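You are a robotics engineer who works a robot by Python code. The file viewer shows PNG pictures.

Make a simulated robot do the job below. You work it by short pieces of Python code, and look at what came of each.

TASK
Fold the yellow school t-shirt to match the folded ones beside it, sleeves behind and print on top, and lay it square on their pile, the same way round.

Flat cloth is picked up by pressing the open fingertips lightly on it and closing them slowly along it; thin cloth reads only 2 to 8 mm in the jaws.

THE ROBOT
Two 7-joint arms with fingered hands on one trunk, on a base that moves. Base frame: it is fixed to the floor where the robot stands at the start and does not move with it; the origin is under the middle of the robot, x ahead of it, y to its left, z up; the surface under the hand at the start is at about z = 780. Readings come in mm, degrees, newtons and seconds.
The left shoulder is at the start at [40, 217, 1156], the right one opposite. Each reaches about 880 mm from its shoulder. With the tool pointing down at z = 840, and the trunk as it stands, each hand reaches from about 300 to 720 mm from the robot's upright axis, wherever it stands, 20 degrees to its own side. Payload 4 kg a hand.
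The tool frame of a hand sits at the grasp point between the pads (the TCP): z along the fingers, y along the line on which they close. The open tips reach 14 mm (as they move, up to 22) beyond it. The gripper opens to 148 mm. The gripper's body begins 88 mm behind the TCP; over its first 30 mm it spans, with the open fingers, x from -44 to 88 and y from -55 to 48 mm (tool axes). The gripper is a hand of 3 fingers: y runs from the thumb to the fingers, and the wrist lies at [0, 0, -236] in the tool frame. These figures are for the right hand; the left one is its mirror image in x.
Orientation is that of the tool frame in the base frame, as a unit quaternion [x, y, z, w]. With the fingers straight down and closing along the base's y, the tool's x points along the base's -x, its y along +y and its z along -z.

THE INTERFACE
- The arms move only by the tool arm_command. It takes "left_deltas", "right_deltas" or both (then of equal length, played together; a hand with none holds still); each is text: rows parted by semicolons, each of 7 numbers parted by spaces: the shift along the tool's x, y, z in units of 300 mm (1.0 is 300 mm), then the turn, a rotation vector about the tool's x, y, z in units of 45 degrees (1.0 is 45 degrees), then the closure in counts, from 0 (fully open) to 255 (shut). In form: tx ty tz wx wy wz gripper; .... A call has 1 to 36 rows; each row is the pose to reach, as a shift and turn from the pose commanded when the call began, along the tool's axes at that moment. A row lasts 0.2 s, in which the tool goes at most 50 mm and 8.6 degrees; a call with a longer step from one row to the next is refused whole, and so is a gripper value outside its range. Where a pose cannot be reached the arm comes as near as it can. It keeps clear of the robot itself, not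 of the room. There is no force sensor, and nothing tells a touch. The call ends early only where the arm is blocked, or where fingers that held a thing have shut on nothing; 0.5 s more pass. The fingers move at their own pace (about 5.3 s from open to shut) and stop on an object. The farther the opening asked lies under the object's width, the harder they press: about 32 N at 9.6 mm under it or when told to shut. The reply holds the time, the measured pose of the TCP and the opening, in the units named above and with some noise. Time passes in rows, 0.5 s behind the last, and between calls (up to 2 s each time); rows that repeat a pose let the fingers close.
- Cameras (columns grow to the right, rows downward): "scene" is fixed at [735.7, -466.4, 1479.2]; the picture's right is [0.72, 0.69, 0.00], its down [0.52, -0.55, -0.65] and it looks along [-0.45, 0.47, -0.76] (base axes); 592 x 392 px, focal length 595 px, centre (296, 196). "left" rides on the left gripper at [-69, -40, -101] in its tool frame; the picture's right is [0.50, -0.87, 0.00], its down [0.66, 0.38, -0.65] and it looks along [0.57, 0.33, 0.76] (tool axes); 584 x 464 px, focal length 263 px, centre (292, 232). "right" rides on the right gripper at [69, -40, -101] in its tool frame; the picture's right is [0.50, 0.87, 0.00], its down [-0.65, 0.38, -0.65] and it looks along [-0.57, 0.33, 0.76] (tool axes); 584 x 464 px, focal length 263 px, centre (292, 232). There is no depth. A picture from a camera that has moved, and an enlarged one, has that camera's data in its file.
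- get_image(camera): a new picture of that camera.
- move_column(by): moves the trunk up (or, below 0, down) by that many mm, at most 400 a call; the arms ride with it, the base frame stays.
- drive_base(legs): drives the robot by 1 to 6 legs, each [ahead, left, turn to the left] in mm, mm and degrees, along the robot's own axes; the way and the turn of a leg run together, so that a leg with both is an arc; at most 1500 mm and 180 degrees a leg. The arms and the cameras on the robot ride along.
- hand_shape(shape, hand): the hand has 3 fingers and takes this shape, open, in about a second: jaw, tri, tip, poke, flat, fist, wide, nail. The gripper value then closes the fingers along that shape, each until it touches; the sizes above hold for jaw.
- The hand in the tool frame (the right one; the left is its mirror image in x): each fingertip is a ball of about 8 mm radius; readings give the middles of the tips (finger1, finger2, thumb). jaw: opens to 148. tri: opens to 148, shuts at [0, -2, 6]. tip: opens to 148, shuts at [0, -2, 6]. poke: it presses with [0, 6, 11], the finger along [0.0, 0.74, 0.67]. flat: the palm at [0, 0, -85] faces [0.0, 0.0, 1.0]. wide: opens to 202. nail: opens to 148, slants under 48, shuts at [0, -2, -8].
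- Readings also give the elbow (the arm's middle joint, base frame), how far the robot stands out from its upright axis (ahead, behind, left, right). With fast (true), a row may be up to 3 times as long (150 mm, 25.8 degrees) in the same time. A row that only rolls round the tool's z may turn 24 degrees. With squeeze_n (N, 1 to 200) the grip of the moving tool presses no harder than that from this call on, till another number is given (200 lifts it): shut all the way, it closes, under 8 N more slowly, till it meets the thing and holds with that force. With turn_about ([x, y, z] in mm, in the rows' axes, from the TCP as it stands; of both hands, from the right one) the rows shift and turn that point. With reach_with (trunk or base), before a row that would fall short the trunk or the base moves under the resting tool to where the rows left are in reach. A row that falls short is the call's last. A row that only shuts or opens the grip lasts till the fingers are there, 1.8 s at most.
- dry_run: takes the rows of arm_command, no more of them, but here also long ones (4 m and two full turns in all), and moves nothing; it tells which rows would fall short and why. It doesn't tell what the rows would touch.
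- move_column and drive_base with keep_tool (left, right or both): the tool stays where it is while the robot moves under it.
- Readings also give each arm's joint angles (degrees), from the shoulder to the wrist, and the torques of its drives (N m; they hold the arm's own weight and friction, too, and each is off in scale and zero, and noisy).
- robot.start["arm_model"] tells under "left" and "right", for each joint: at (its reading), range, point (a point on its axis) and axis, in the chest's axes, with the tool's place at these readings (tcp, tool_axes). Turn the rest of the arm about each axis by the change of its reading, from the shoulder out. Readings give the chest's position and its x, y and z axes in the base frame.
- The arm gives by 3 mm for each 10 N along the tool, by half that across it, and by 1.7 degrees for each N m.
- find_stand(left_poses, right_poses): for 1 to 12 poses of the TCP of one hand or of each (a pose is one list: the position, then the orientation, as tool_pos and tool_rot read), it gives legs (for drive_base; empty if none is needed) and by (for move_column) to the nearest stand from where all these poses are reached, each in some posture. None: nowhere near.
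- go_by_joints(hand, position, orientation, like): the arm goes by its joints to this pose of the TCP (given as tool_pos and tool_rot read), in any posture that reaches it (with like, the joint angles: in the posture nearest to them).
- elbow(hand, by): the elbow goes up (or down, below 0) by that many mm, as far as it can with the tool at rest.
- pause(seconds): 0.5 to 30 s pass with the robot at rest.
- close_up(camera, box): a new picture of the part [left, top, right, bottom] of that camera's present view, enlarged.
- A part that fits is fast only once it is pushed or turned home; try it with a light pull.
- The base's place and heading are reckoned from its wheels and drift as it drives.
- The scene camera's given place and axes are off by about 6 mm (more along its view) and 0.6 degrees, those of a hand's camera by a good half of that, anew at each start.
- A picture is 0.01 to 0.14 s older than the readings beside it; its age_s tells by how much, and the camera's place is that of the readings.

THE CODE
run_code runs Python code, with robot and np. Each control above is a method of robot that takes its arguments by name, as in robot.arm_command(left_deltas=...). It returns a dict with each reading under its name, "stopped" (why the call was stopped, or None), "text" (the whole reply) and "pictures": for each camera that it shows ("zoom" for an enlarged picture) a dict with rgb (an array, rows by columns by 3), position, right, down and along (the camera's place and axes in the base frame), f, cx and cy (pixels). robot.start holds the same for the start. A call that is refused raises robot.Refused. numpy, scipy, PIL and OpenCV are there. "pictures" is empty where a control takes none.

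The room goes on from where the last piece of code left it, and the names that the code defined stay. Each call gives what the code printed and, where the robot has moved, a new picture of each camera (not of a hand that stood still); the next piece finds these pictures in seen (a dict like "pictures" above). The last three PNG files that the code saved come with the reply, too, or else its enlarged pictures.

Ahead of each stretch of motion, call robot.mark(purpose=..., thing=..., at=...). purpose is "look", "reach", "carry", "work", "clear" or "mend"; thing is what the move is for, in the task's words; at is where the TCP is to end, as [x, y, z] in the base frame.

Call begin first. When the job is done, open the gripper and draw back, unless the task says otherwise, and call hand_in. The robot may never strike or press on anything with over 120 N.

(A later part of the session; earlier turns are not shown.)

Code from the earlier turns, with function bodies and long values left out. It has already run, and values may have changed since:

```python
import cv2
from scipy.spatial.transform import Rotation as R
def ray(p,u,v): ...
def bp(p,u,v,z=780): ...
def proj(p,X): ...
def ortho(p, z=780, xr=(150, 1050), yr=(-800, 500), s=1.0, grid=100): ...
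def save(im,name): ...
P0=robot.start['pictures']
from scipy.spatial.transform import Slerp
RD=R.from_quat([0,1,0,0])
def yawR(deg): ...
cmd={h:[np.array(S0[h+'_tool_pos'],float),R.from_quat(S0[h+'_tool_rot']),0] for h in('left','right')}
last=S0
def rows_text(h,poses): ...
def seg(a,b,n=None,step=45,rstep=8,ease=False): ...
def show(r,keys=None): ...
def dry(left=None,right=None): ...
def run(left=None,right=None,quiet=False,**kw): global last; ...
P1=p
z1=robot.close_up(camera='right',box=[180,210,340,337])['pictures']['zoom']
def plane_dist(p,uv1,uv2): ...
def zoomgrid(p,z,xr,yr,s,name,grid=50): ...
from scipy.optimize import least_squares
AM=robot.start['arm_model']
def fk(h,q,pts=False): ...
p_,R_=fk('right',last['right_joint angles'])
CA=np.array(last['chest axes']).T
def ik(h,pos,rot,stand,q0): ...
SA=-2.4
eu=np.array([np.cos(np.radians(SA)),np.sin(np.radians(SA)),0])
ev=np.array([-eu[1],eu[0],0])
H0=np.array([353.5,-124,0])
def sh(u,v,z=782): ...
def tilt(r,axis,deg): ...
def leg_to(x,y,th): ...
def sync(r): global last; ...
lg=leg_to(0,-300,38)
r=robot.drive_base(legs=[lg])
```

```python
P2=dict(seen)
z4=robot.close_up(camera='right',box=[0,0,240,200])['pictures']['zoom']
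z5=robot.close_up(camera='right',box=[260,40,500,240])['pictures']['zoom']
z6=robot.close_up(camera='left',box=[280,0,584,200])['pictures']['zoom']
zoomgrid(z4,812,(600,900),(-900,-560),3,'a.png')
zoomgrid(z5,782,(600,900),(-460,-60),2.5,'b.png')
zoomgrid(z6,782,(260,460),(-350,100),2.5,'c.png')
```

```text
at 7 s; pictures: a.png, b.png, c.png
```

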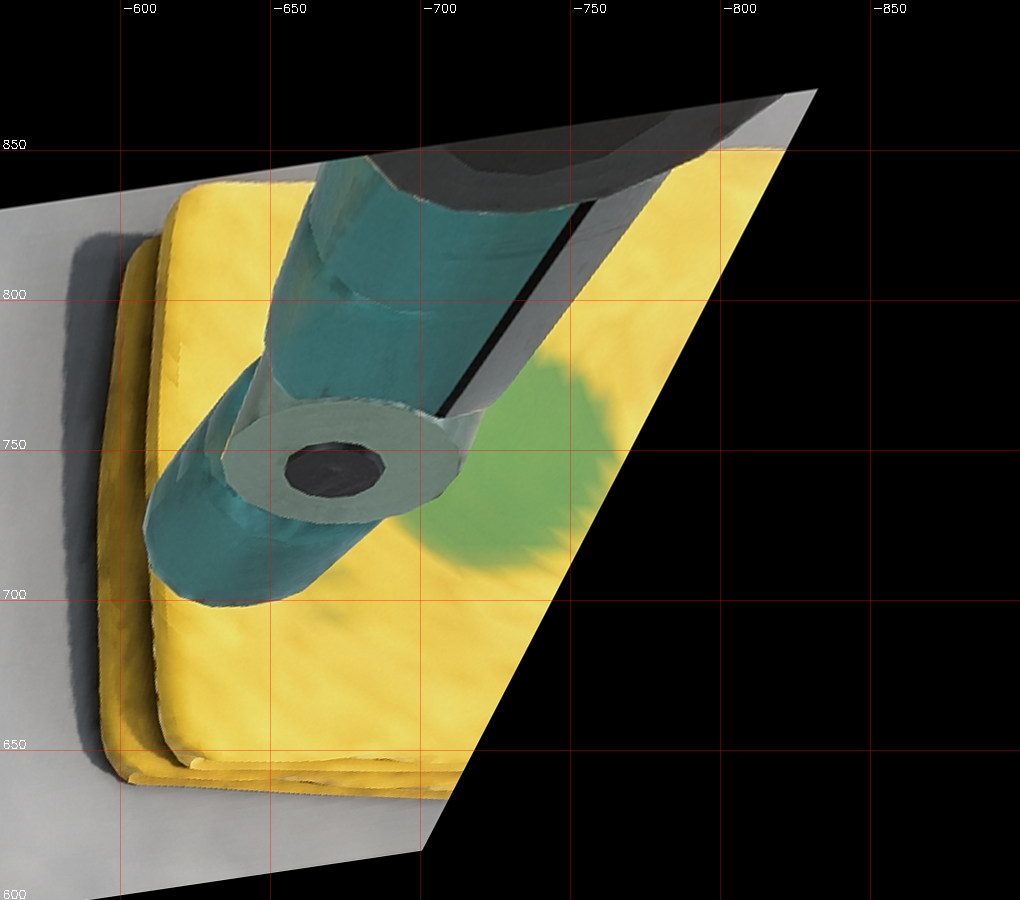

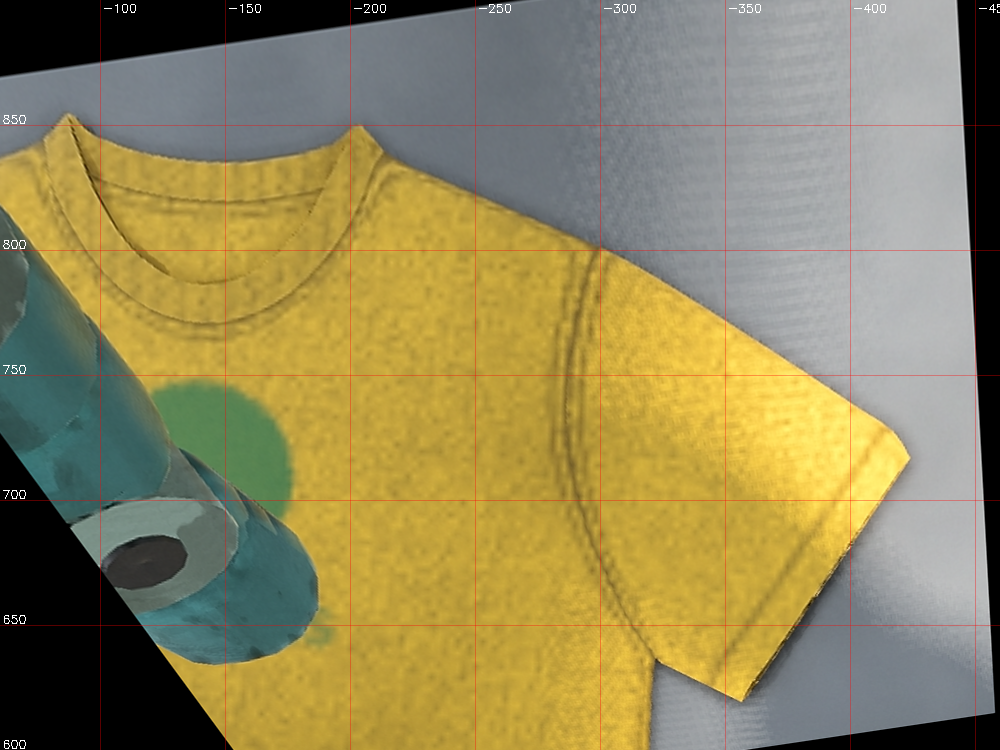

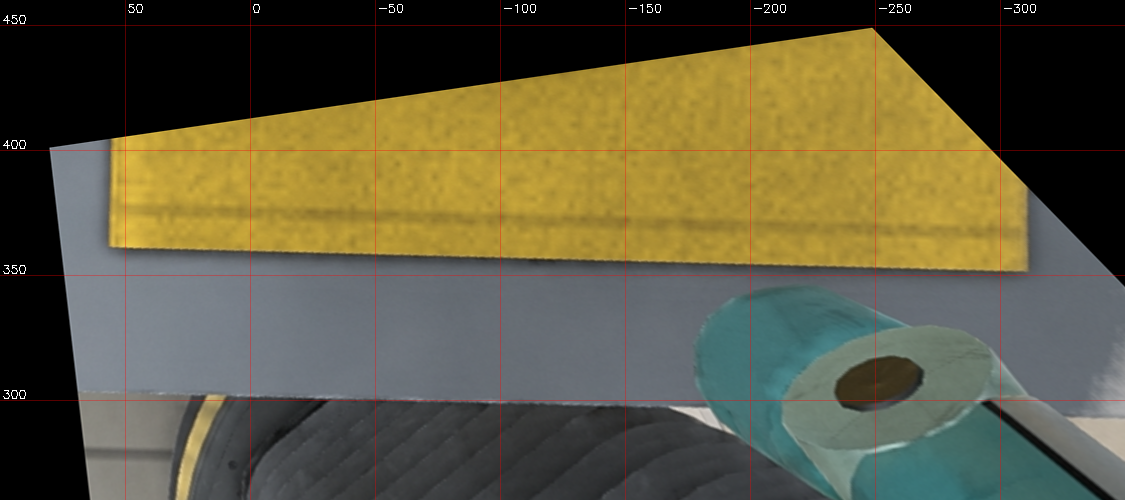

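```python
def yaw_of(r):
    m=(r*RD.inv()).as_matrix(); return np.degrees(np.arctan2(m[1,0],m[0,0]))
yR0,yL0=yaw_of(cmd['right'][1]),yaw_of(cmd['left'][1]); print(yR0,yL0)
pR0,pL0=cmd['right'][0].copy(),cmd['left'][0].copy()
TR,TL=20,6
rRg=tilt(yawR(210+SA),ev,-TR); rLg=tilt(yawR(150+SA),ev,TL)
pRg=np.array([812,-247,850.]); pLg=np.array([352,-229,850.])
def appr(s):
    sz=s**1.5
    def P(a,b): 
        p=a+(b-a)*s; p[2]=a[2]+(b[2]-a[2])*sz; return p
    Rr=tilt(yawR(yR0+(210+SA-yR0)*s),ev,-TR*min(1,1.3*s)); Rl=tilt(yawR(yL0+(150+SA-yL0)*s),ev,TL*s)
    return [P(pL0,pLg),Rl,130*s],[P(pR0,pRg),Rr,130*s]
N=30
A=[appr(i/N) for i in range(1,N+1)]
dry(left=[a[0] for a in A[:18]],right=[a[1] for a in A[:18]])
try: dry(left=[a[0] for a in A],right=[a[1] for a in A])
except Exception as e: print(e)
```

```text
-21.563254544901405 38.28283747607139
every row is in reach
left fingertips at the last pose, as now bent (base frame): [[281.0, -57.0, 964.0], [315.0, -194.0, 962.0], [418.0, -96.0, 956.0]]
right fingertips at the last pose, as now bent (base frame): [[746.0, -394.0, 952.0], [687.0, -267.0, 934.0], [823.0, -276.0, 972.0]]
right hand would fall short: row 24, 25, 26, 27, 28, 29, 30 (row 24: joint 5, 7 at its end (1 is at the shoulder); short by 4.0 mm and 112.0 degrees; another posture of the arm reaches the last pose; with reach_with the robot looks for a place from which the rows are in reach)
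left fingertips at the last pose, as now bent (base frame): [[269.0, -226.0, 854.0], [388.0, -302.0, 842.0], [394.0, -160.0, 841.0]]
right fingertips at the last pose, as now bent (base frame): [[892.0, -251.0, 872.0], [773.0, -317.0, 830.0], [779.0, -175.0, 830.0]]
at 7 s; pictures: scene
```

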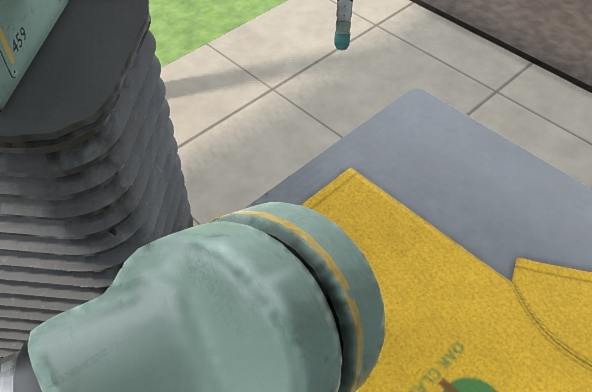

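```python
robot.mark(purpose='reach',thing='yellow t-shirt',at=[805,-247,795])
r=run(left=[a[0] for a in A[:18]],right=[a[1] for a in A[:18]]); show(r,['tips','elbow','torq'])
TIPS=[(cmd['right'][2],r['right_gripper_width'],r['right_fingertips'],r['left_fingertips'])]
P3={k:robot.get_image(camera=k)['pictures'][k] for k in('left','right')}
dry(left=[a[0] for a in A[18:]],right=[a[1] for a in A[18:]])
```

```text
time_s 11.8
left_tool_pos [339.0, -115.5, 966.8]
left_tool_rot [0.786, -0.617, -0.027, 0.02]
left_gripper_width 101.8
left_joint angles [92.3, 3.4, -83.5, 103.1, -124.6, 121.0, 34.5]
right_tool_pos [750.3, -312.2, 958.3]
right_tool_rot [0.839, -0.526, 0.119, -0.068]
right_gripper_width 101.5
right_joint angles [98.4, 57.2, -97.4, 80.7, -130.8, 100.3, 5.4]
chest position [7.9, -301.9, 1155.2]
left_fingertips [[-51.2, 29.4, 6.5], [51.0, 30.2, 6.4], [-0.3, -58.5, 5.6]]
left_joint torques [25.14, -0.04, 4.34, 0.54, 0.04, 0.12, 0.07]
left_elbow [192.0, 112.0, 1174.0]
right_fingertips [[51.0, 30.0, 6.7], [-51.0, 30.0, 6.5], [-0.3, -58.5, 6.3]]
right_joint torques [16.0, -0.17, 6.42, -0.49, -0.24, -0.18, -0.02]
right_elbow [521.0, -540.0, 1185.0]
every row is in reach
left fingertips at the last pose, as now bent (base frame): [[291.0, -228.0, 852.0], [377.0, -282.0, 843.0], [382.0, -180.0, 843.0]]
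right fingertips at the last pose, as now bent (base frame): [[870.0, -250.0, 865.0], [785.0, -298.0, 834.0], [789.0, -195.0, 834.0]]
at 12 s; pictures: scene, right, left
```

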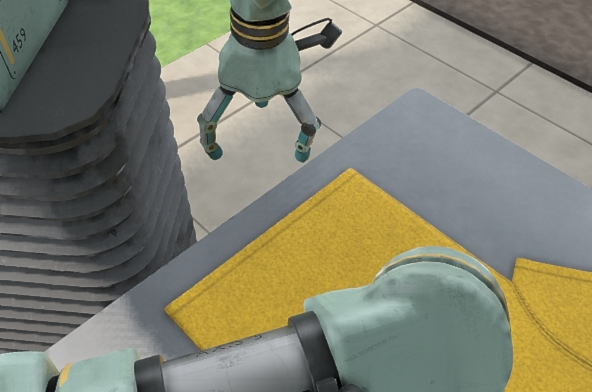

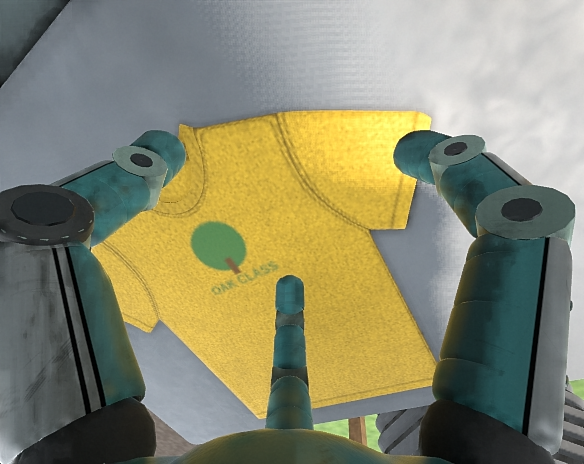

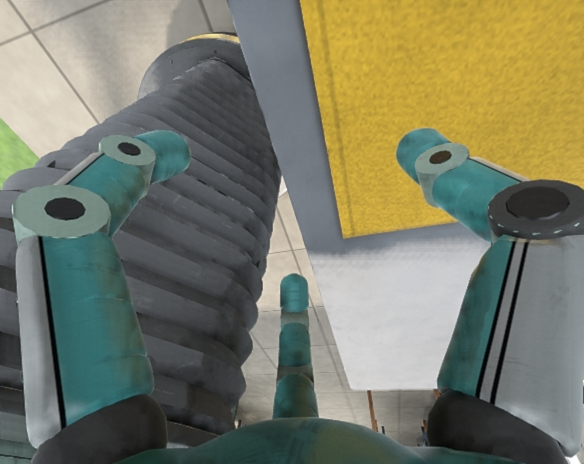

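```python
r=run(left=[a[0] for a in A[18:]],right=[a[1] for a in A[18:]]); show(r,['tips','elbow','torq'])
TIPS.append((cmd['right'][2],r['right_gripper_width'],r['right_fingertips'],r['left_fingertips']))
P4={k:robot.get_image(camera=k)['pictures'][k] for k in('left','right','scene')}
print(cmd)
```

```text
time_s 14.8
left_tool_pos [350.3, -229.8, 851.7]
left_tool_rot [0.959, -0.279, -0.053, 0.014]
left_gripper_width 72.6
left_joint angles [74.1, -13.3, -87.2, 92.7, -143.0, 123.9, 81.7]
right_tool_pos [812.7, -247.4, 850.0]
right_tool_rot [0.957, 0.234, 0.166, 0.049]
right_gripper_width 71.8
right_joint angles [88.5, 40.7, -105.9, 54.4, -120.1, 76.0, -81.7]
chest position [8.3, -302.0, 1155.6]
left_fingertips [[-38.3, 22.3, 6.3], [38.0, 22.1, 6.1], [1.2, -44.2, 6.6]]
left_joint torques [21.28, -2.95, 4.13, 1.92, -0.1, 0.09, 0.09]
left_elbow [233.0, 10.0, 1062.0]
right_fingertips [[38.3, 22.1, 5.9], [-38.0, 21.4, 5.5], [-0.1, -44.1, 6.3]]
right_joint torques [18.51, 1.15, 5.5, -0.98, -0.23, -0.3, 0.02]
right_elbow [534.0, -436.0, 1141.0]
{'left': [array([ 352., -229.,  850.]), Rotation.from_matrix(array([[ 0.83958791, -0.53309015, -0.10443677],
                            [-0.53562813, -0.84444263,  0.0043772 ],
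                            [-0.0905243 ,  0.05226423, -0.9945219 ]])), 130.0], 'right': [array([ 812., -247.,  850.]), Rotation.from_matrix(array([[ 0.83402167,  0.4331688 ,  0.34172013],
                            [ 0.46548311, -0.88494087, -0.01432232],
                            [ 0.29619813,  0.17101007, -0.93969262]])), 130.0]}
at 15 s; pictures: scene, right, left
```

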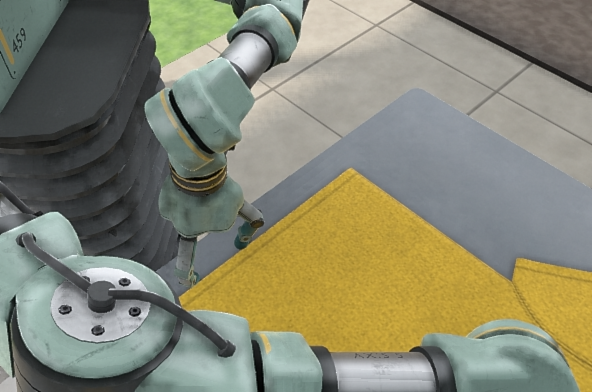

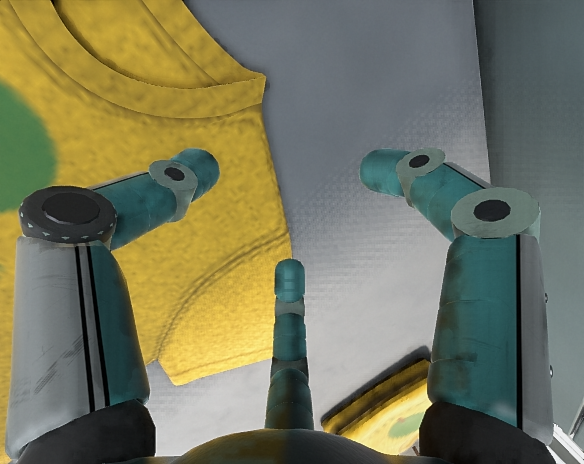

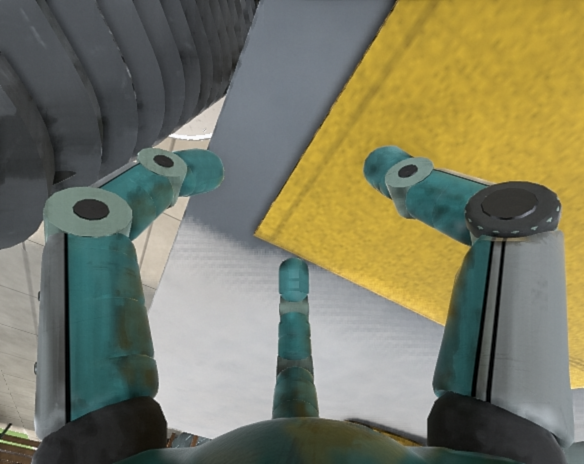

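```python
z7=robot.close_up(camera='right',box=[120,0,320,160])['pictures']['zoom']
z8=robot.close_up(camera='left',box=[230,170,350,265])['pictures']['zoom']
save(np.hstack([z7['rgb'],z8['rgb']]),'a.png')
zoomgrid(P4['right'],784,(600,900),(-460,-60),2.5,'b.png')
zoomgrid(P4['left'],784,(260,460),(-350,-100),3.5,'c.png')
```

```text
at 15 s; pictures: a.png, b.png, c.png
```

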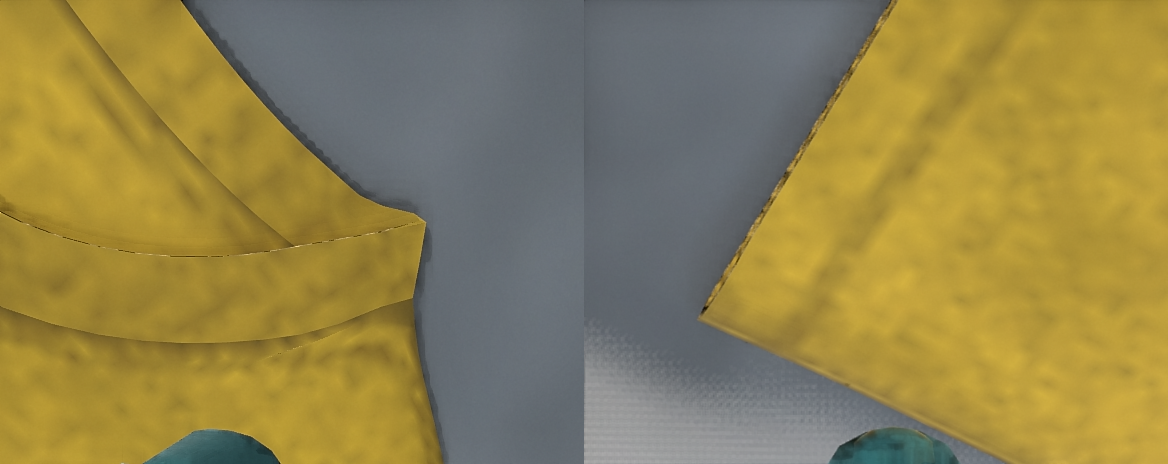

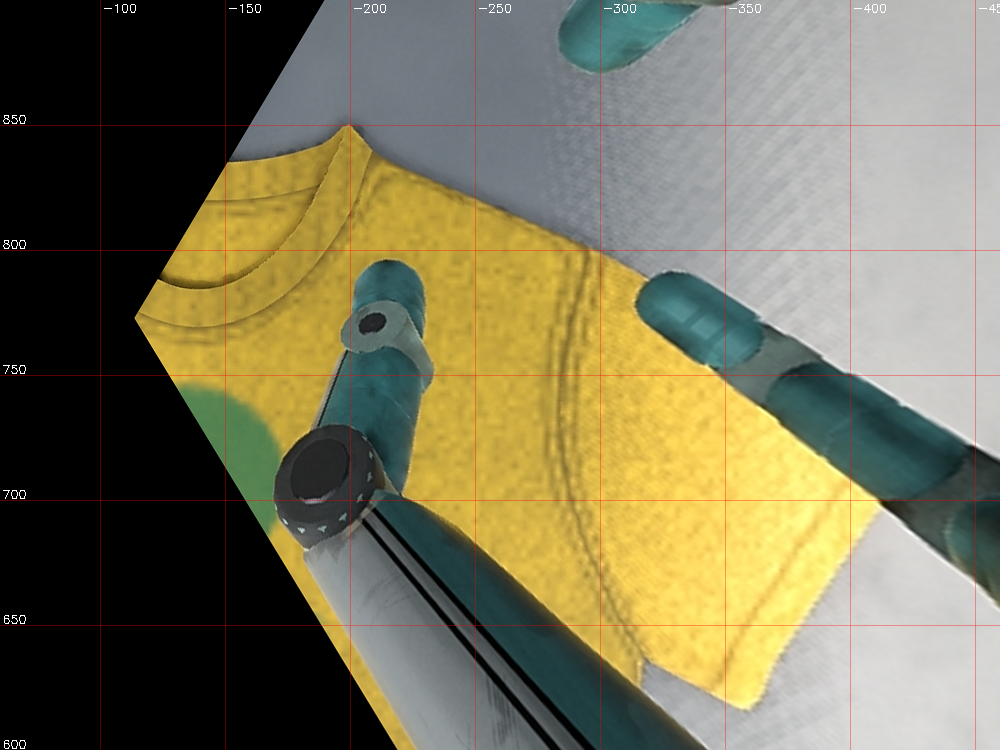

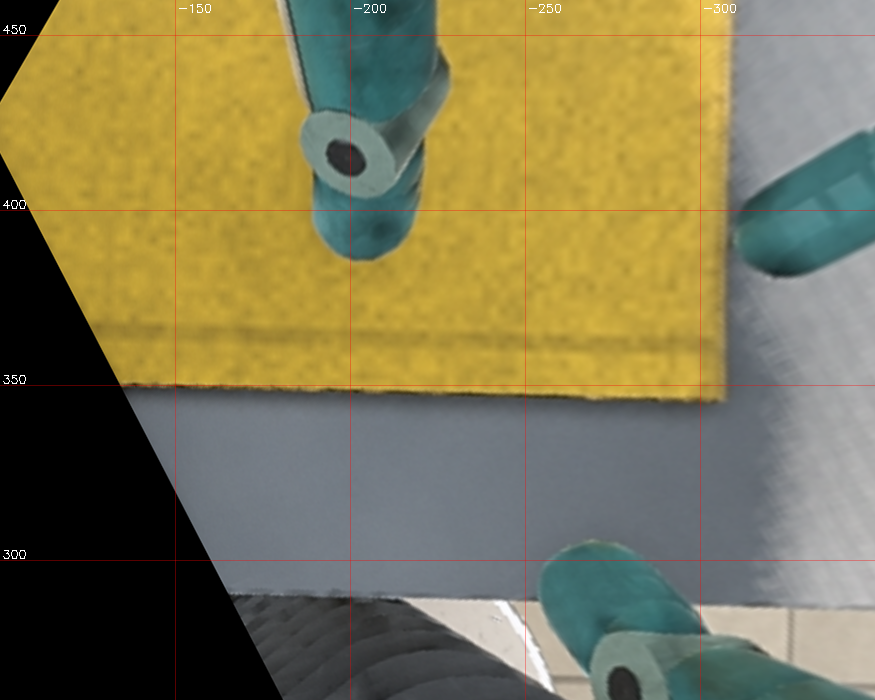

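```python
views=[('right',0,P0['right']),('left',0,P0['left']),('right',0,P1),('right',1,P2['right']),('left',1,P2['left']),('right',1,P3['right']),('left',1,P3['left']),('right',1,P4['right']),('left',1,P4['left']),('scene',-1,P0['scene'])]
XR,YR,SS=(320,900),(-460,180),1.0
def prep(p):
    im=ortho(p,784,XR,YR,SS,0).astype(np.float32)
    m=((im[...,0]-im[...,2]>70)&(im[...,0]>120)).astype(np.uint8)
    g=im[...,0]+im[...,1]
    g=cv2.GaussianBlur(g,(0,0),1.2)-cv2.GaussianBlur(g,(0,0),6)
    return g,m
pre=[prep(v[2]) for v in views]
obs=[]; hw=18; sr=20
for i in range(len(views)):
    for j in range(i+1,len(views)):
        gi,mi=pre[i]; gj,mj=pre[j]; c=0
        for r0 in range(hw+sr,gi.shape[0]-hw-sr,24):
            for c0 in range(hw+sr,gi.shape[1]-hw-sr,24):
                if mi[r0-hw-4:r0+hw+5,c0-hw-4:c0+hw+5].min()==0 or mj[r0-hw:r0+hw+1,c0-hw:c0+hw+1].min()==0: continue
                res=cv2.matchTemplate(gj[r0-hw-sr:r0+hw+sr+1,c0-hw-sr:c0+hw+sr+1],gi[r0-hw:r0+hw+1,c0-hw:c0+hw+1],cv2.TM_CCOEFF_NORMED)
                _,mx,_,(a,b)=cv2.minMaxLoc(res)
                if mx<0.6 or not(0<a<2*sr and 0<b<2*sr): continue
                da=0.5*(res[b,a-1]-res[b,a+1])/(res[b,a-1]-2*mx+res[b,a+1]); db=0.5*(res[b-1,a]-res[b+1,a])/(res[b-1,a]-2*mx+res[b+1,a])
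                Xi=[XR[1]-r0,YR[1]-c0,784]; Xj=[XR[1]-(r0+b+db-sr),YR[1]-(c0+a+da-sr),784]
                obs.append((i,j,proj(views[i][2],Xi)[0],proj(views[j][2],Xj)[0])); c+=1
        if c: print(i,j,c,end=' | ')
def corr(p,c,base=None):
    M=np.array([p['right'],p['down'],p['along']]).T
    M2=M@R.from_rotvec(np.radians(c[3:6])).as_matrix(); o=np.array(p['position'])+M@c[:3]
    if base is not None:
        Rb=R.from_euler('z',base[2],degrees=True).as_matrix(); M2=Rb@M2; o=Rb@o+[base[0],base[1],0]
    q=dict(p); q.update(position=o,right=M2[:,0],down=M2[:,1],along=M2[:,2]); return q
def bpv(p,uv,z):
    d=np.array(p['along'])+(uv[:,:1]-p['cx'])/p['f']*np.array(p['right'])+(uv[:,1:]-p['cy'])/p['f']*np.array(p['down'])
    o=np.array(p['position']); return o+((z-o[2])/d[:,2:])*d
I=np.array([o[0] for o in obs]); J=np.array([o[1] for o in obs]); UI=np.array([o[2] for o in obs]); UJ=np.array([o[3] for o in obs])
nv=len(views)
def res_(x):
    C={'right':x[0:6],'left':x[6:12],'scene':x[12:18]}; z=x[18]; b=x[19:22]; per=x[22:].reshape(nv,6)
    Xi=np.zeros((len(I),3)); Xj=Xi.copy()
    for k,(c,st,p) in enumerate(views):
        q=corr(p,C[c]+per[k],b if st==0 else None)
        if (I==k).any(): Xi[I==k]=bpv(q,UI[I==k],z)
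        if (J==k).any(): Xj[J==k]=bpv(q,UJ[J==k],z)
    sg=np.array([2,2,2,.25,.25,.25])
    return np.r_[((Xi-Xj)[:,:2]/0.6).ravel(),x[0:6]/sg,x[6:12]/sg,x[12:18]/(2*sg),b/[3,3,.3],(per/[.5,.5,.5,.08,.08,.08]).ravel()]
x0=np.zeros(22+6*nv); x0[18]=784
s=least_squares(res_,x0,loss='soft_l1')
cov=np.linalg.inv(s.jac.T@s.jac)
np.set_printoptions(precision=2,suppress=True,linewidth=150)
print('\n',s.x[:22],'\n',np.sqrt(np.diag(cov))[:22], np.median(np.abs(s.fun[:2*len(I)]))*0.6)
CAL={'right':s.x[0:6],'left':s.x[6:12],'scene':s.x[12:18]}; ZC=s.x[18]
```

```text
0 1 25 | 0 2 12 | 0 3 58 | 0 4 14 | 0 5 137 | 0 6 35 | 0 7 15 | 0 8 11 | 0 9 135 | 1 4 6 | 1 5 9 | 1 6 7 | 1 8 2 | 1 9 23 | 2 3 6 | 2 5 6 | 2 7 2 | 3 5 39 | 3 7 8 | 3 9 8 | 4 5 12 | 4 6 14 | 4 8 4 | 4 9 16 | 5 6 14 | 5 7 10 | 5 8 10 | 5 9 91 | 6 8 6 | 6 9 29 | 8 9 7 | 
 [  0.51   1.29   2.03  -0.13   0.26  -0.01   0.45   1.92   1.56  -0.1   -0.34   0.45  -0.8    1.07   0.24  -0.49  -0.01  -0.22 786.98  -2.12  -4.71
   0.21] 
 [0.38 0.99 1.24 0.05 0.07 0.07 0.71 1.07 1.29 0.1  0.11 0.09 1.16 1.41 1.2  0.1  0.11 0.11 1.67 0.73 0.84 0.07] 0.05879449548615412
at 15 s; pictures: none, as the robot has not moved
```

```python
def cp(p,cam): return corr(p,CAL[cam])
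def tips_world(h,r=None):
    r=r or last
    return R.from_quat(r[h+'_tool_rot']).apply(np.array(r[h+'_fingertips']))+r[h+'_tool_pos']
def draw_sphere(im,p,X,rad,col):
    d=X-p['position']; D=np.linalg.norm(d); d/=D; a=np.cross(d,[0,0,1.]); a/=np.linalg.norm(a); b=np.cross(d,a)
    t=np.linspace(0,2*np.pi,40)[:,None]; k=rad/D
    uv,_=proj(p,X-d*rad*k+rad*np.sqrt(1-k*k)*(np.cos(t)*a+np.sin(t)*b))
    cv2.polylines(im,[np.round((uv-0.5)*8).astype(np.int32)],True,col,1,cv2.LINE_AA,3)
ims=[]
for h in('right','left'):
    z=robot.close_up(camera=h,box=[140,100,440,338])['pictures']['zoom']
    im=z['rgb'].copy()
    for X in tips_world(h):
        draw_sphere(im,z,X,8,(255,0,0)); draw_sphere(im,cp(z,h),X,8,(255,255,255))
    ims.append(cv2.resize(im,None,fx=1.7,fy=1.7,interpolation=cv2.INTER_CUBIC))
save(ims[0],'a.png'); save(ims[1],'b.png')
```

```text
at 15 s; pictures: a.png, b.png
```

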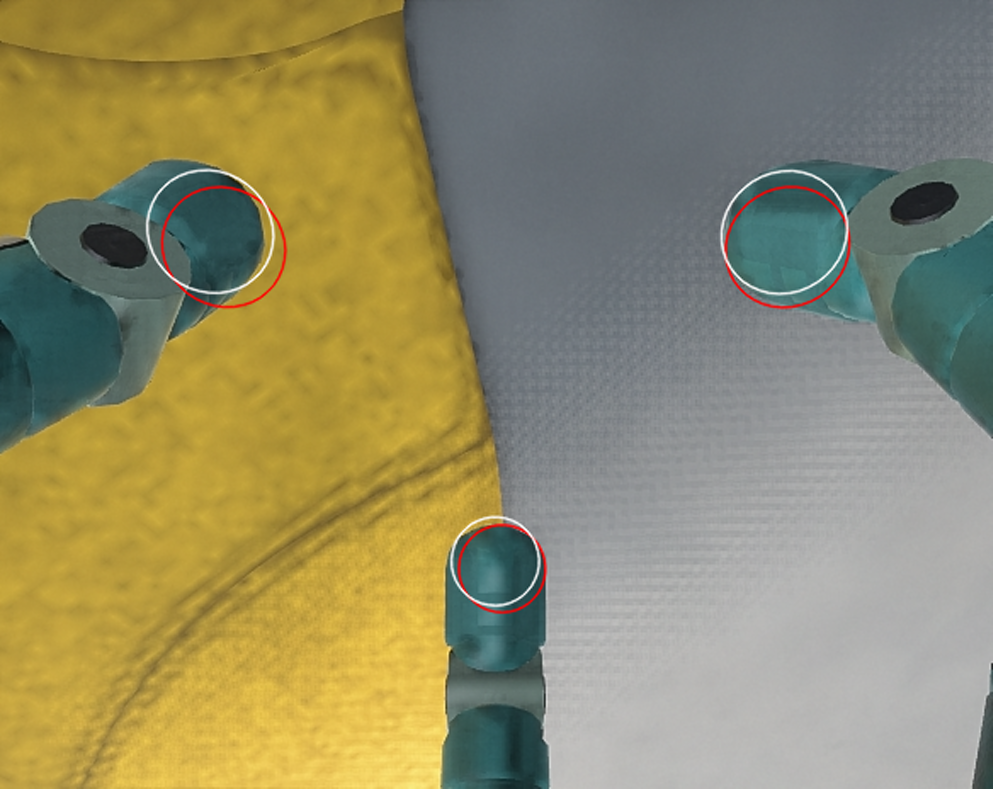

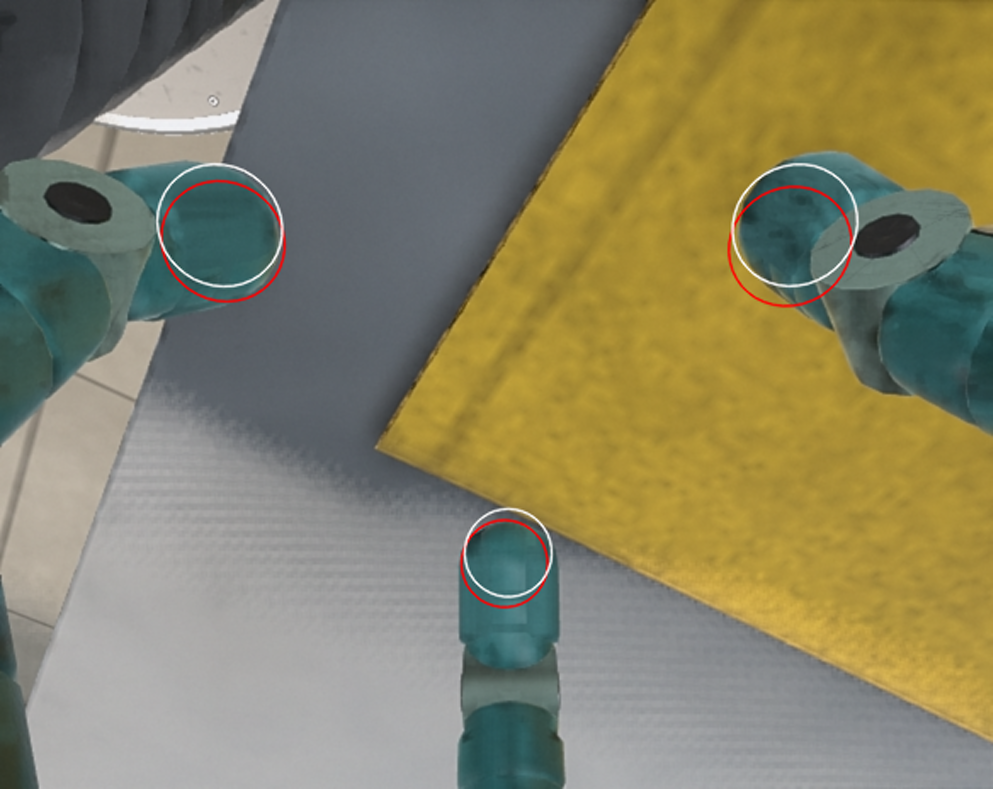

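```python
def contour_pts(p,z,xr,yr,s=2):
    im=ortho(p,z,xr,yr,s,0).astype(int)
    return ((im[...,0]-im[...,2]>55)&(im[...,0]>100))
def mark_pts(im,pts,xr,yr,s,col=(0,0,255),rad=3):
    for X in pts: cv2.circle(im,(int((yr[1]-X[1])*s),int((xr[1]-X[0])*s)),rad,col,1)
    return im
xr,yr=(320,900),(-460,180)
im=ortho(cp(P3['right'],'right'),787,xr,yr,1.8,50); save(im,'a.png')
im=ortho(cp(P4['right'],'right'),787,(700,880),(-340,-120),4,20); save(im,'b.png')
im=ortho(cp(P4['left'],'left'),787,(280,440),(-340,-120),4,20); save(im,'c.png')
```

```text
at 15 s; pictures: a.png, b.png, c.png
```

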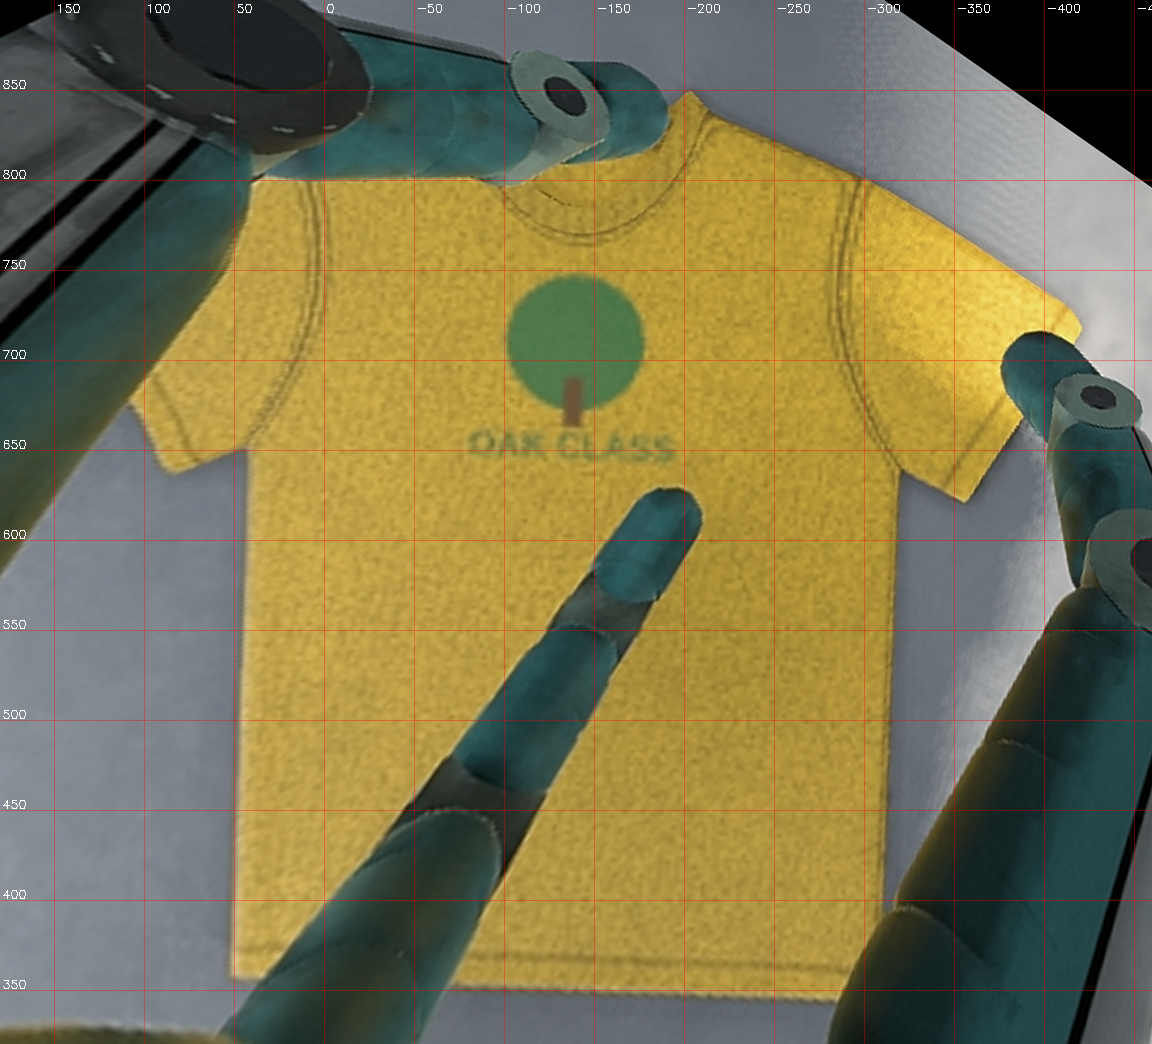

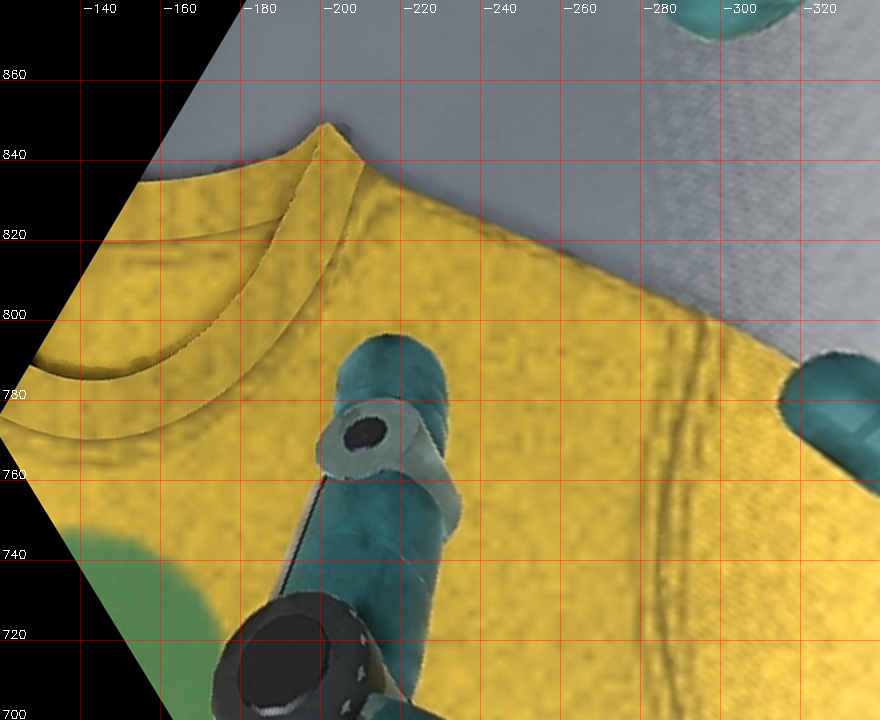

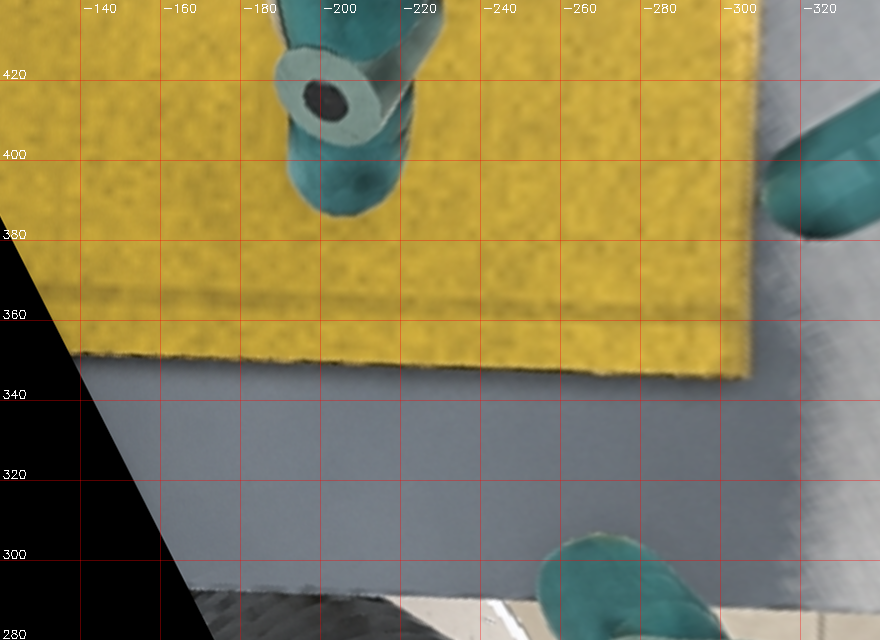

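```python
SA=-2.0
eu=np.array([np.cos(np.radians(SA)),np.sin(np.radians(SA)),0]); ev=np.array([-eu[1],eu[0],0]); ez=np.array([0,0,1.])
H0=np.array([351,-128,0])
def rho(g): return (max(148*(1-g/255)-0.6,0)+16)/2
def mid(h,g,side=None):
    # midpoint of thumb and the inner finger in the tool frame
    s=side if side is not None else (-1 if h=='right' else 1)
    q=max(rho(g),10.5)
    return np.array([s*0.433*q,-0.25*q,6.0])
def pose(h,M,r,g,side=None): return [np.asarray(M,float)-r.apply(mid(h,g,side)),r,g]
def pairmid(h,r=None,f=1):
    t=tips_world(h,r); return (t[f]+t[2])/2
rr=robot.get_image(camera='scene'); show(rr)
sync(rr if 'left_tool_pos' in rr else last)
rRg=tilt(yawR(210+SA),ev,-TR); rLg=tilt(yawR(150+SA),ev,TL)
MR=sh(447,-103,793); ML=sh(20,-103,793)
print(MR,ML,pairmid('right'),pairmid('left'))
ss=[0.12,0.35,0.58,0.76,0.87,0.94,0.98,1.0]
def path(h,b,ss):
    a=cmd[h]; sl=Slerp([0,1],R.concatenate([a[1],b[1]])); out=[]
    for s_ in ss:
        sx=min(1,s_*1.3); p=a[0]+(b[0]-a[0])*np.array([sx,sx,s_]); out.append([p,sl(sx),b[2]])
    return out
robot.mark(purpose='reach',thing='yellow t-shirt',at=pose('right',MR,rRg,130)[0].round().tolist())
r=run(left=path('left',pose('left',ML,rLg,130),ss),right=path('right',pose('right',MR,rRg,130),ss)); show(r,['tips','torq'])
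for h in('left','right'): print(h,'cmd',cmd[h][0],'\n',tips_world(h))
```

```text
stopped None
taken 
[ 794.13 -246.54  793.  ] [ 367.39 -231.64  793.  ] [ 793.9  -246.28  836.9 ] [ 371.94 -230.97  842.93]
time_s 16.7
left_tool_pos [346.8, -230.9, 801.3]
left_tool_rot [0.96, -0.275, -0.048, 0.013]
left_gripper_width 72.6
left_joint angles [70.3, -12.6, -92.5, 91.5, -143.2, 116.3, 85.4]
right_tool_pos [813.0, -247.1, 805.9]
right_tool_rot [0.956, 0.237, 0.165, 0.048]
right_gripper_width 72.6
right_joint angles [83.3, 39.0, -104.7, 50.3, -119.3, 71.0, -81.3]
chest position [8.2, -302.0, 1155.4]
left_fingertips [[-38.3, 22.3, 6.3], [38.0, 22.1, 6.1], [1.2, -44.2, 6.6]]
left_joint torques [20.51, -2.47, 3.78, 1.74, -0.1, -0.08, 0.15]
right_fingertips [[38.3, 22.1, 5.9], [-38.0, 21.4, 5.5], [-0.1, -44.1, 6.3]]
right_joint torques [18.76, 2.01, 4.82, -1.13, -0.09, -0.27, -0.06]
left cmd [ 346.17 -230.89  801.27] 
 [[ 302.1  -229.53  799.43]
 [ 366.62 -269.76  793.13]
 [ 370.45 -194.03  792.36]]
right cmd [ 812.73 -247.19  806.16] 
 [[ 856.57 -248.73  815.32]
 [ 792.56 -283.9   793.24]
 [ 795.76 -208.29  792.44]]
at 17 s; pictures: scene, right, left
```

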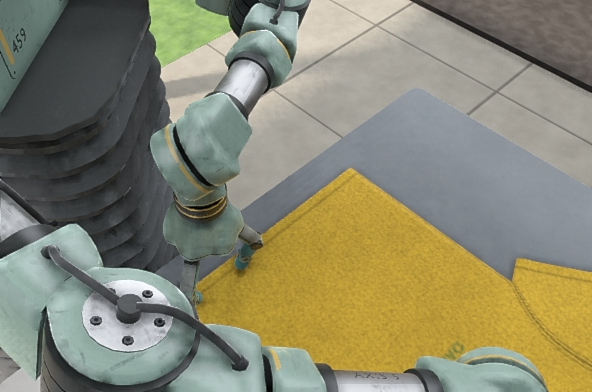

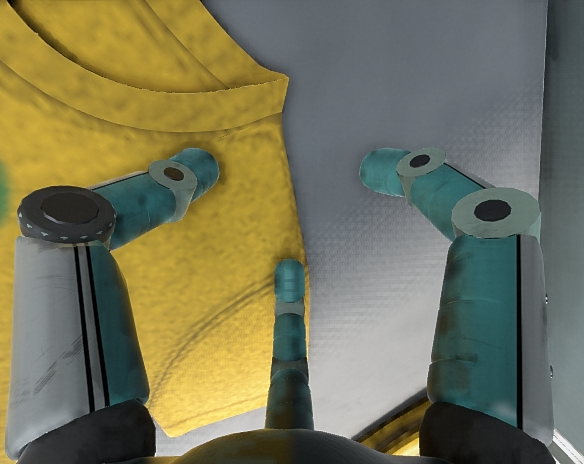

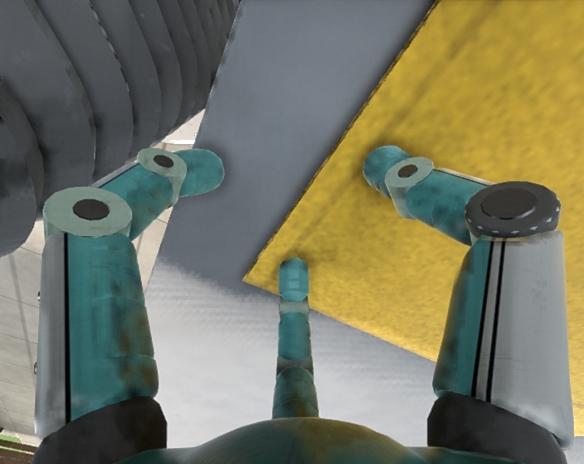

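```python
def down(dz):
    return dict(left=[[cmd['left'][0]-[0,0,dz],cmd['left'][1],cmd['left'][2]]],right=[[cmd['right'][0]-[0,0,dz],cmd['right'][1],cmd['right'][2]]])
za={h:robot.close_up(camera=h,box=[140,100,440,338])['pictures']['zoom'] for h in('right','left')}
r=run(**down(2.5)); show(r,['tips','torq'])
for h in('left','right'): print(h,'cmd',cmd[h][0],'\n',tips_world(h))
zb={h:robot.close_up(camera=h,box=[140,100,440,338])['pictures']['zoom'] for h in('right','left')}
save(np.vstack([np.hstack([za[h]['rgb'],zb[h]['rgb']]) for h in('right','left')]),'a.png')
```

```text
time_s 17.2
left_tool_pos [346.8, -231.0, 799.2]
left_tool_rot [0.96, -0.275, -0.048, 0.013]
left_gripper_width 72.6
left_joint angles [70.1, -12.6, -92.6, 91.4, -143.3, 116.1, 85.4]
right_tool_pos [812.9, -247.1, 804.1]
right_tool_rot [0.956, 0.237, 0.165, 0.048]
right_gripper_width 72.6
right_joint angles [83.1, 38.9, -104.6, 50.1, -119.2, 70.8, -81.3]
chest position [8.2, -302.0, 1155.4]
left_fingertips [[-38.3, 22.3, 6.3], [38.0, 22.1, 6.1], [1.2, -44.2, 6.6]]
left_joint torques [20.32, -3.58, 3.86, 1.37, -0.08, -0.07, 0.07]
right_fingertips [[38.3, 22.1, 5.9], [-38.0, 21.4, 5.5], [-0.1, -44.1, 6.3]]
right_joint torques [18.23, 2.28, 4.8, -1.16, -0.14, -0.27, -0.03]
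left cmd [ 346.17 -230.89  798.77] 
 [[ 302.1  -229.63  797.33]
 [ 366.62 -269.86  791.03]
 [ 370.45 -194.13  790.26]]
right cmd [ 812.73 -247.19  803.66] 
 [[ 856.47 -248.73  813.52]
 [ 792.46 -283.9   791.44]
 [ 795.66 -208.29  790.64]]
at 17 s; pictures: scene, a.png
```

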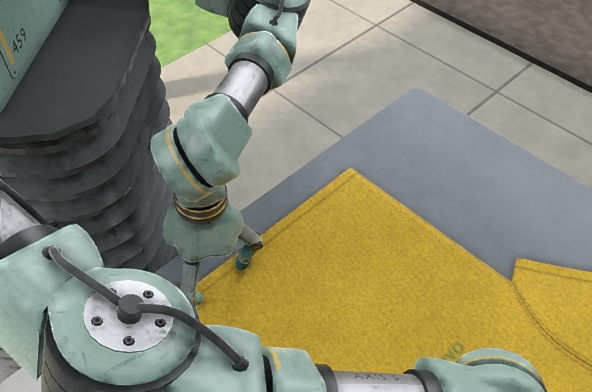

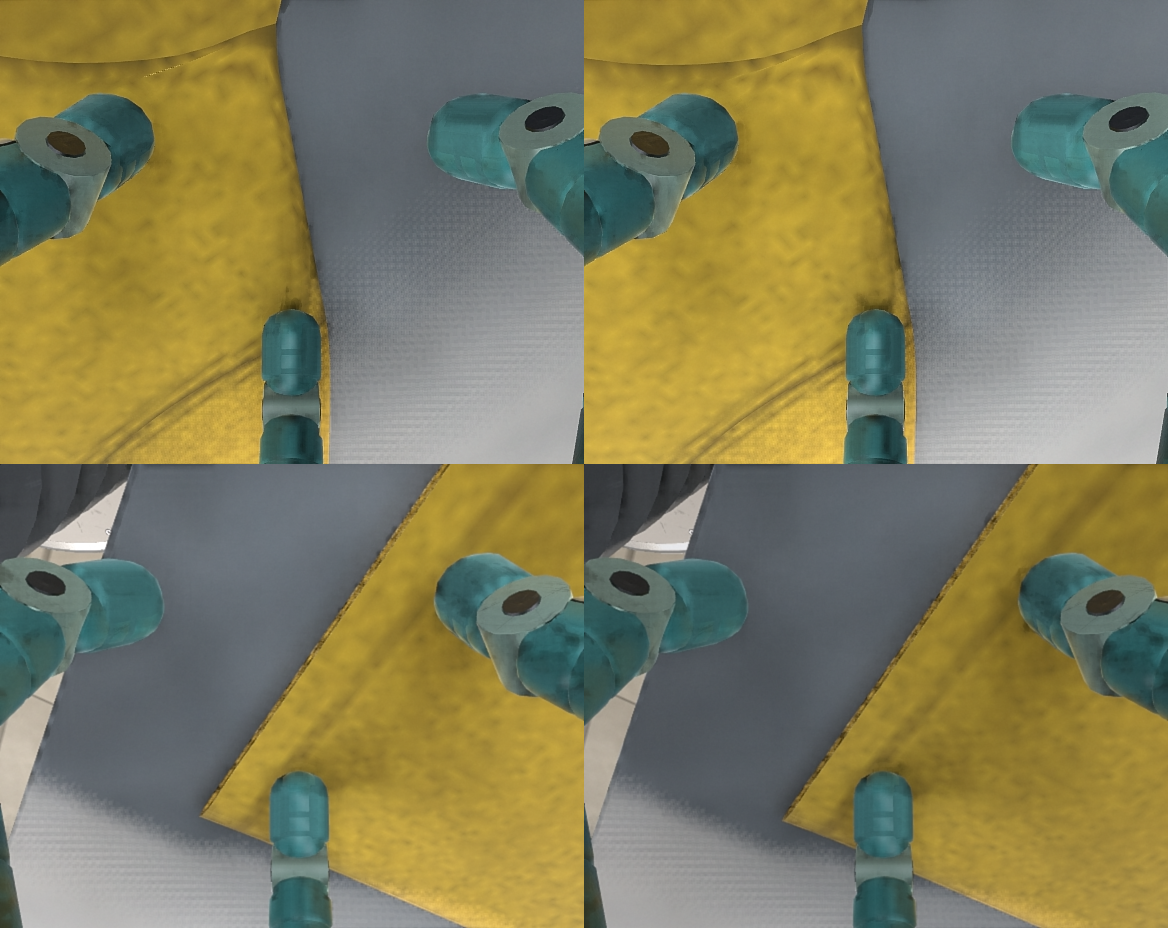

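```python
r=run(**down(2.5)); show(r,['tips','torq'])
for h in('left','right'): print(h,'cmd',cmd[h][0],'\n',tips_world(h))
za=zb
zb={h:robot.close_up(camera=h,box=[140,100,440,338])['pictures']['zoom'] for h in('right','left')}
save(np.vstack([np.hstack([za[h]['rgb'],zb[h]['rgb']]) for h in('right','left')]),'a.png')
```

```text
time_s 18.2
left_tool_pos [346.9, -231.2, 798.2]
left_tool_rot [0.96, -0.275, -0.045, 0.012]
left_gripper_width 72.2
left_joint angles [69.9, -12.6, -92.7, 91.3, -143.5, 115.9, 85.5]
right_tool_pos [812.4, -246.6, 803.2]
right_tool_rot [0.956, 0.237, 0.165, 0.048]
right_gripper_width 72.2
right_joint angles [82.8, 38.5, -104.5, 49.4, -119.0, 70.8, -81.7]
chest position [7.0, -302.1, 1155.5]
left_fingertips [[-38.3, 22.3, 6.3], [38.0, 22.1, 6.1], [1.2, -44.2, 6.6]]
left_joint torques [18.39, -2.17, 3.19, 2.1, -0.04, -0.18, 0.08]
right_fingertips [[38.3, 22.1, 5.9], [-38.6, 23.9, 5.5], [-0.1, -44.1, 6.3]]
right_joint torques [17.15, 2.12, 3.87, -0.4, -0.05, -0.14, 0.02]
left cmd [ 346.17 -230.89  796.27] 
 [[ 302.21 -229.83  796.05]
 [ 366.78 -270.06  790.15]
 [ 370.6  -194.33  789.42]]
right cmd [ 812.73 -247.19  801.16] 
 [[ 855.97 -248.23  812.62]
 [ 792.56 -285.89  790.79]
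 [ 795.16 -207.79  789.74]]
at 18 s; pictures: scene, a.png
```

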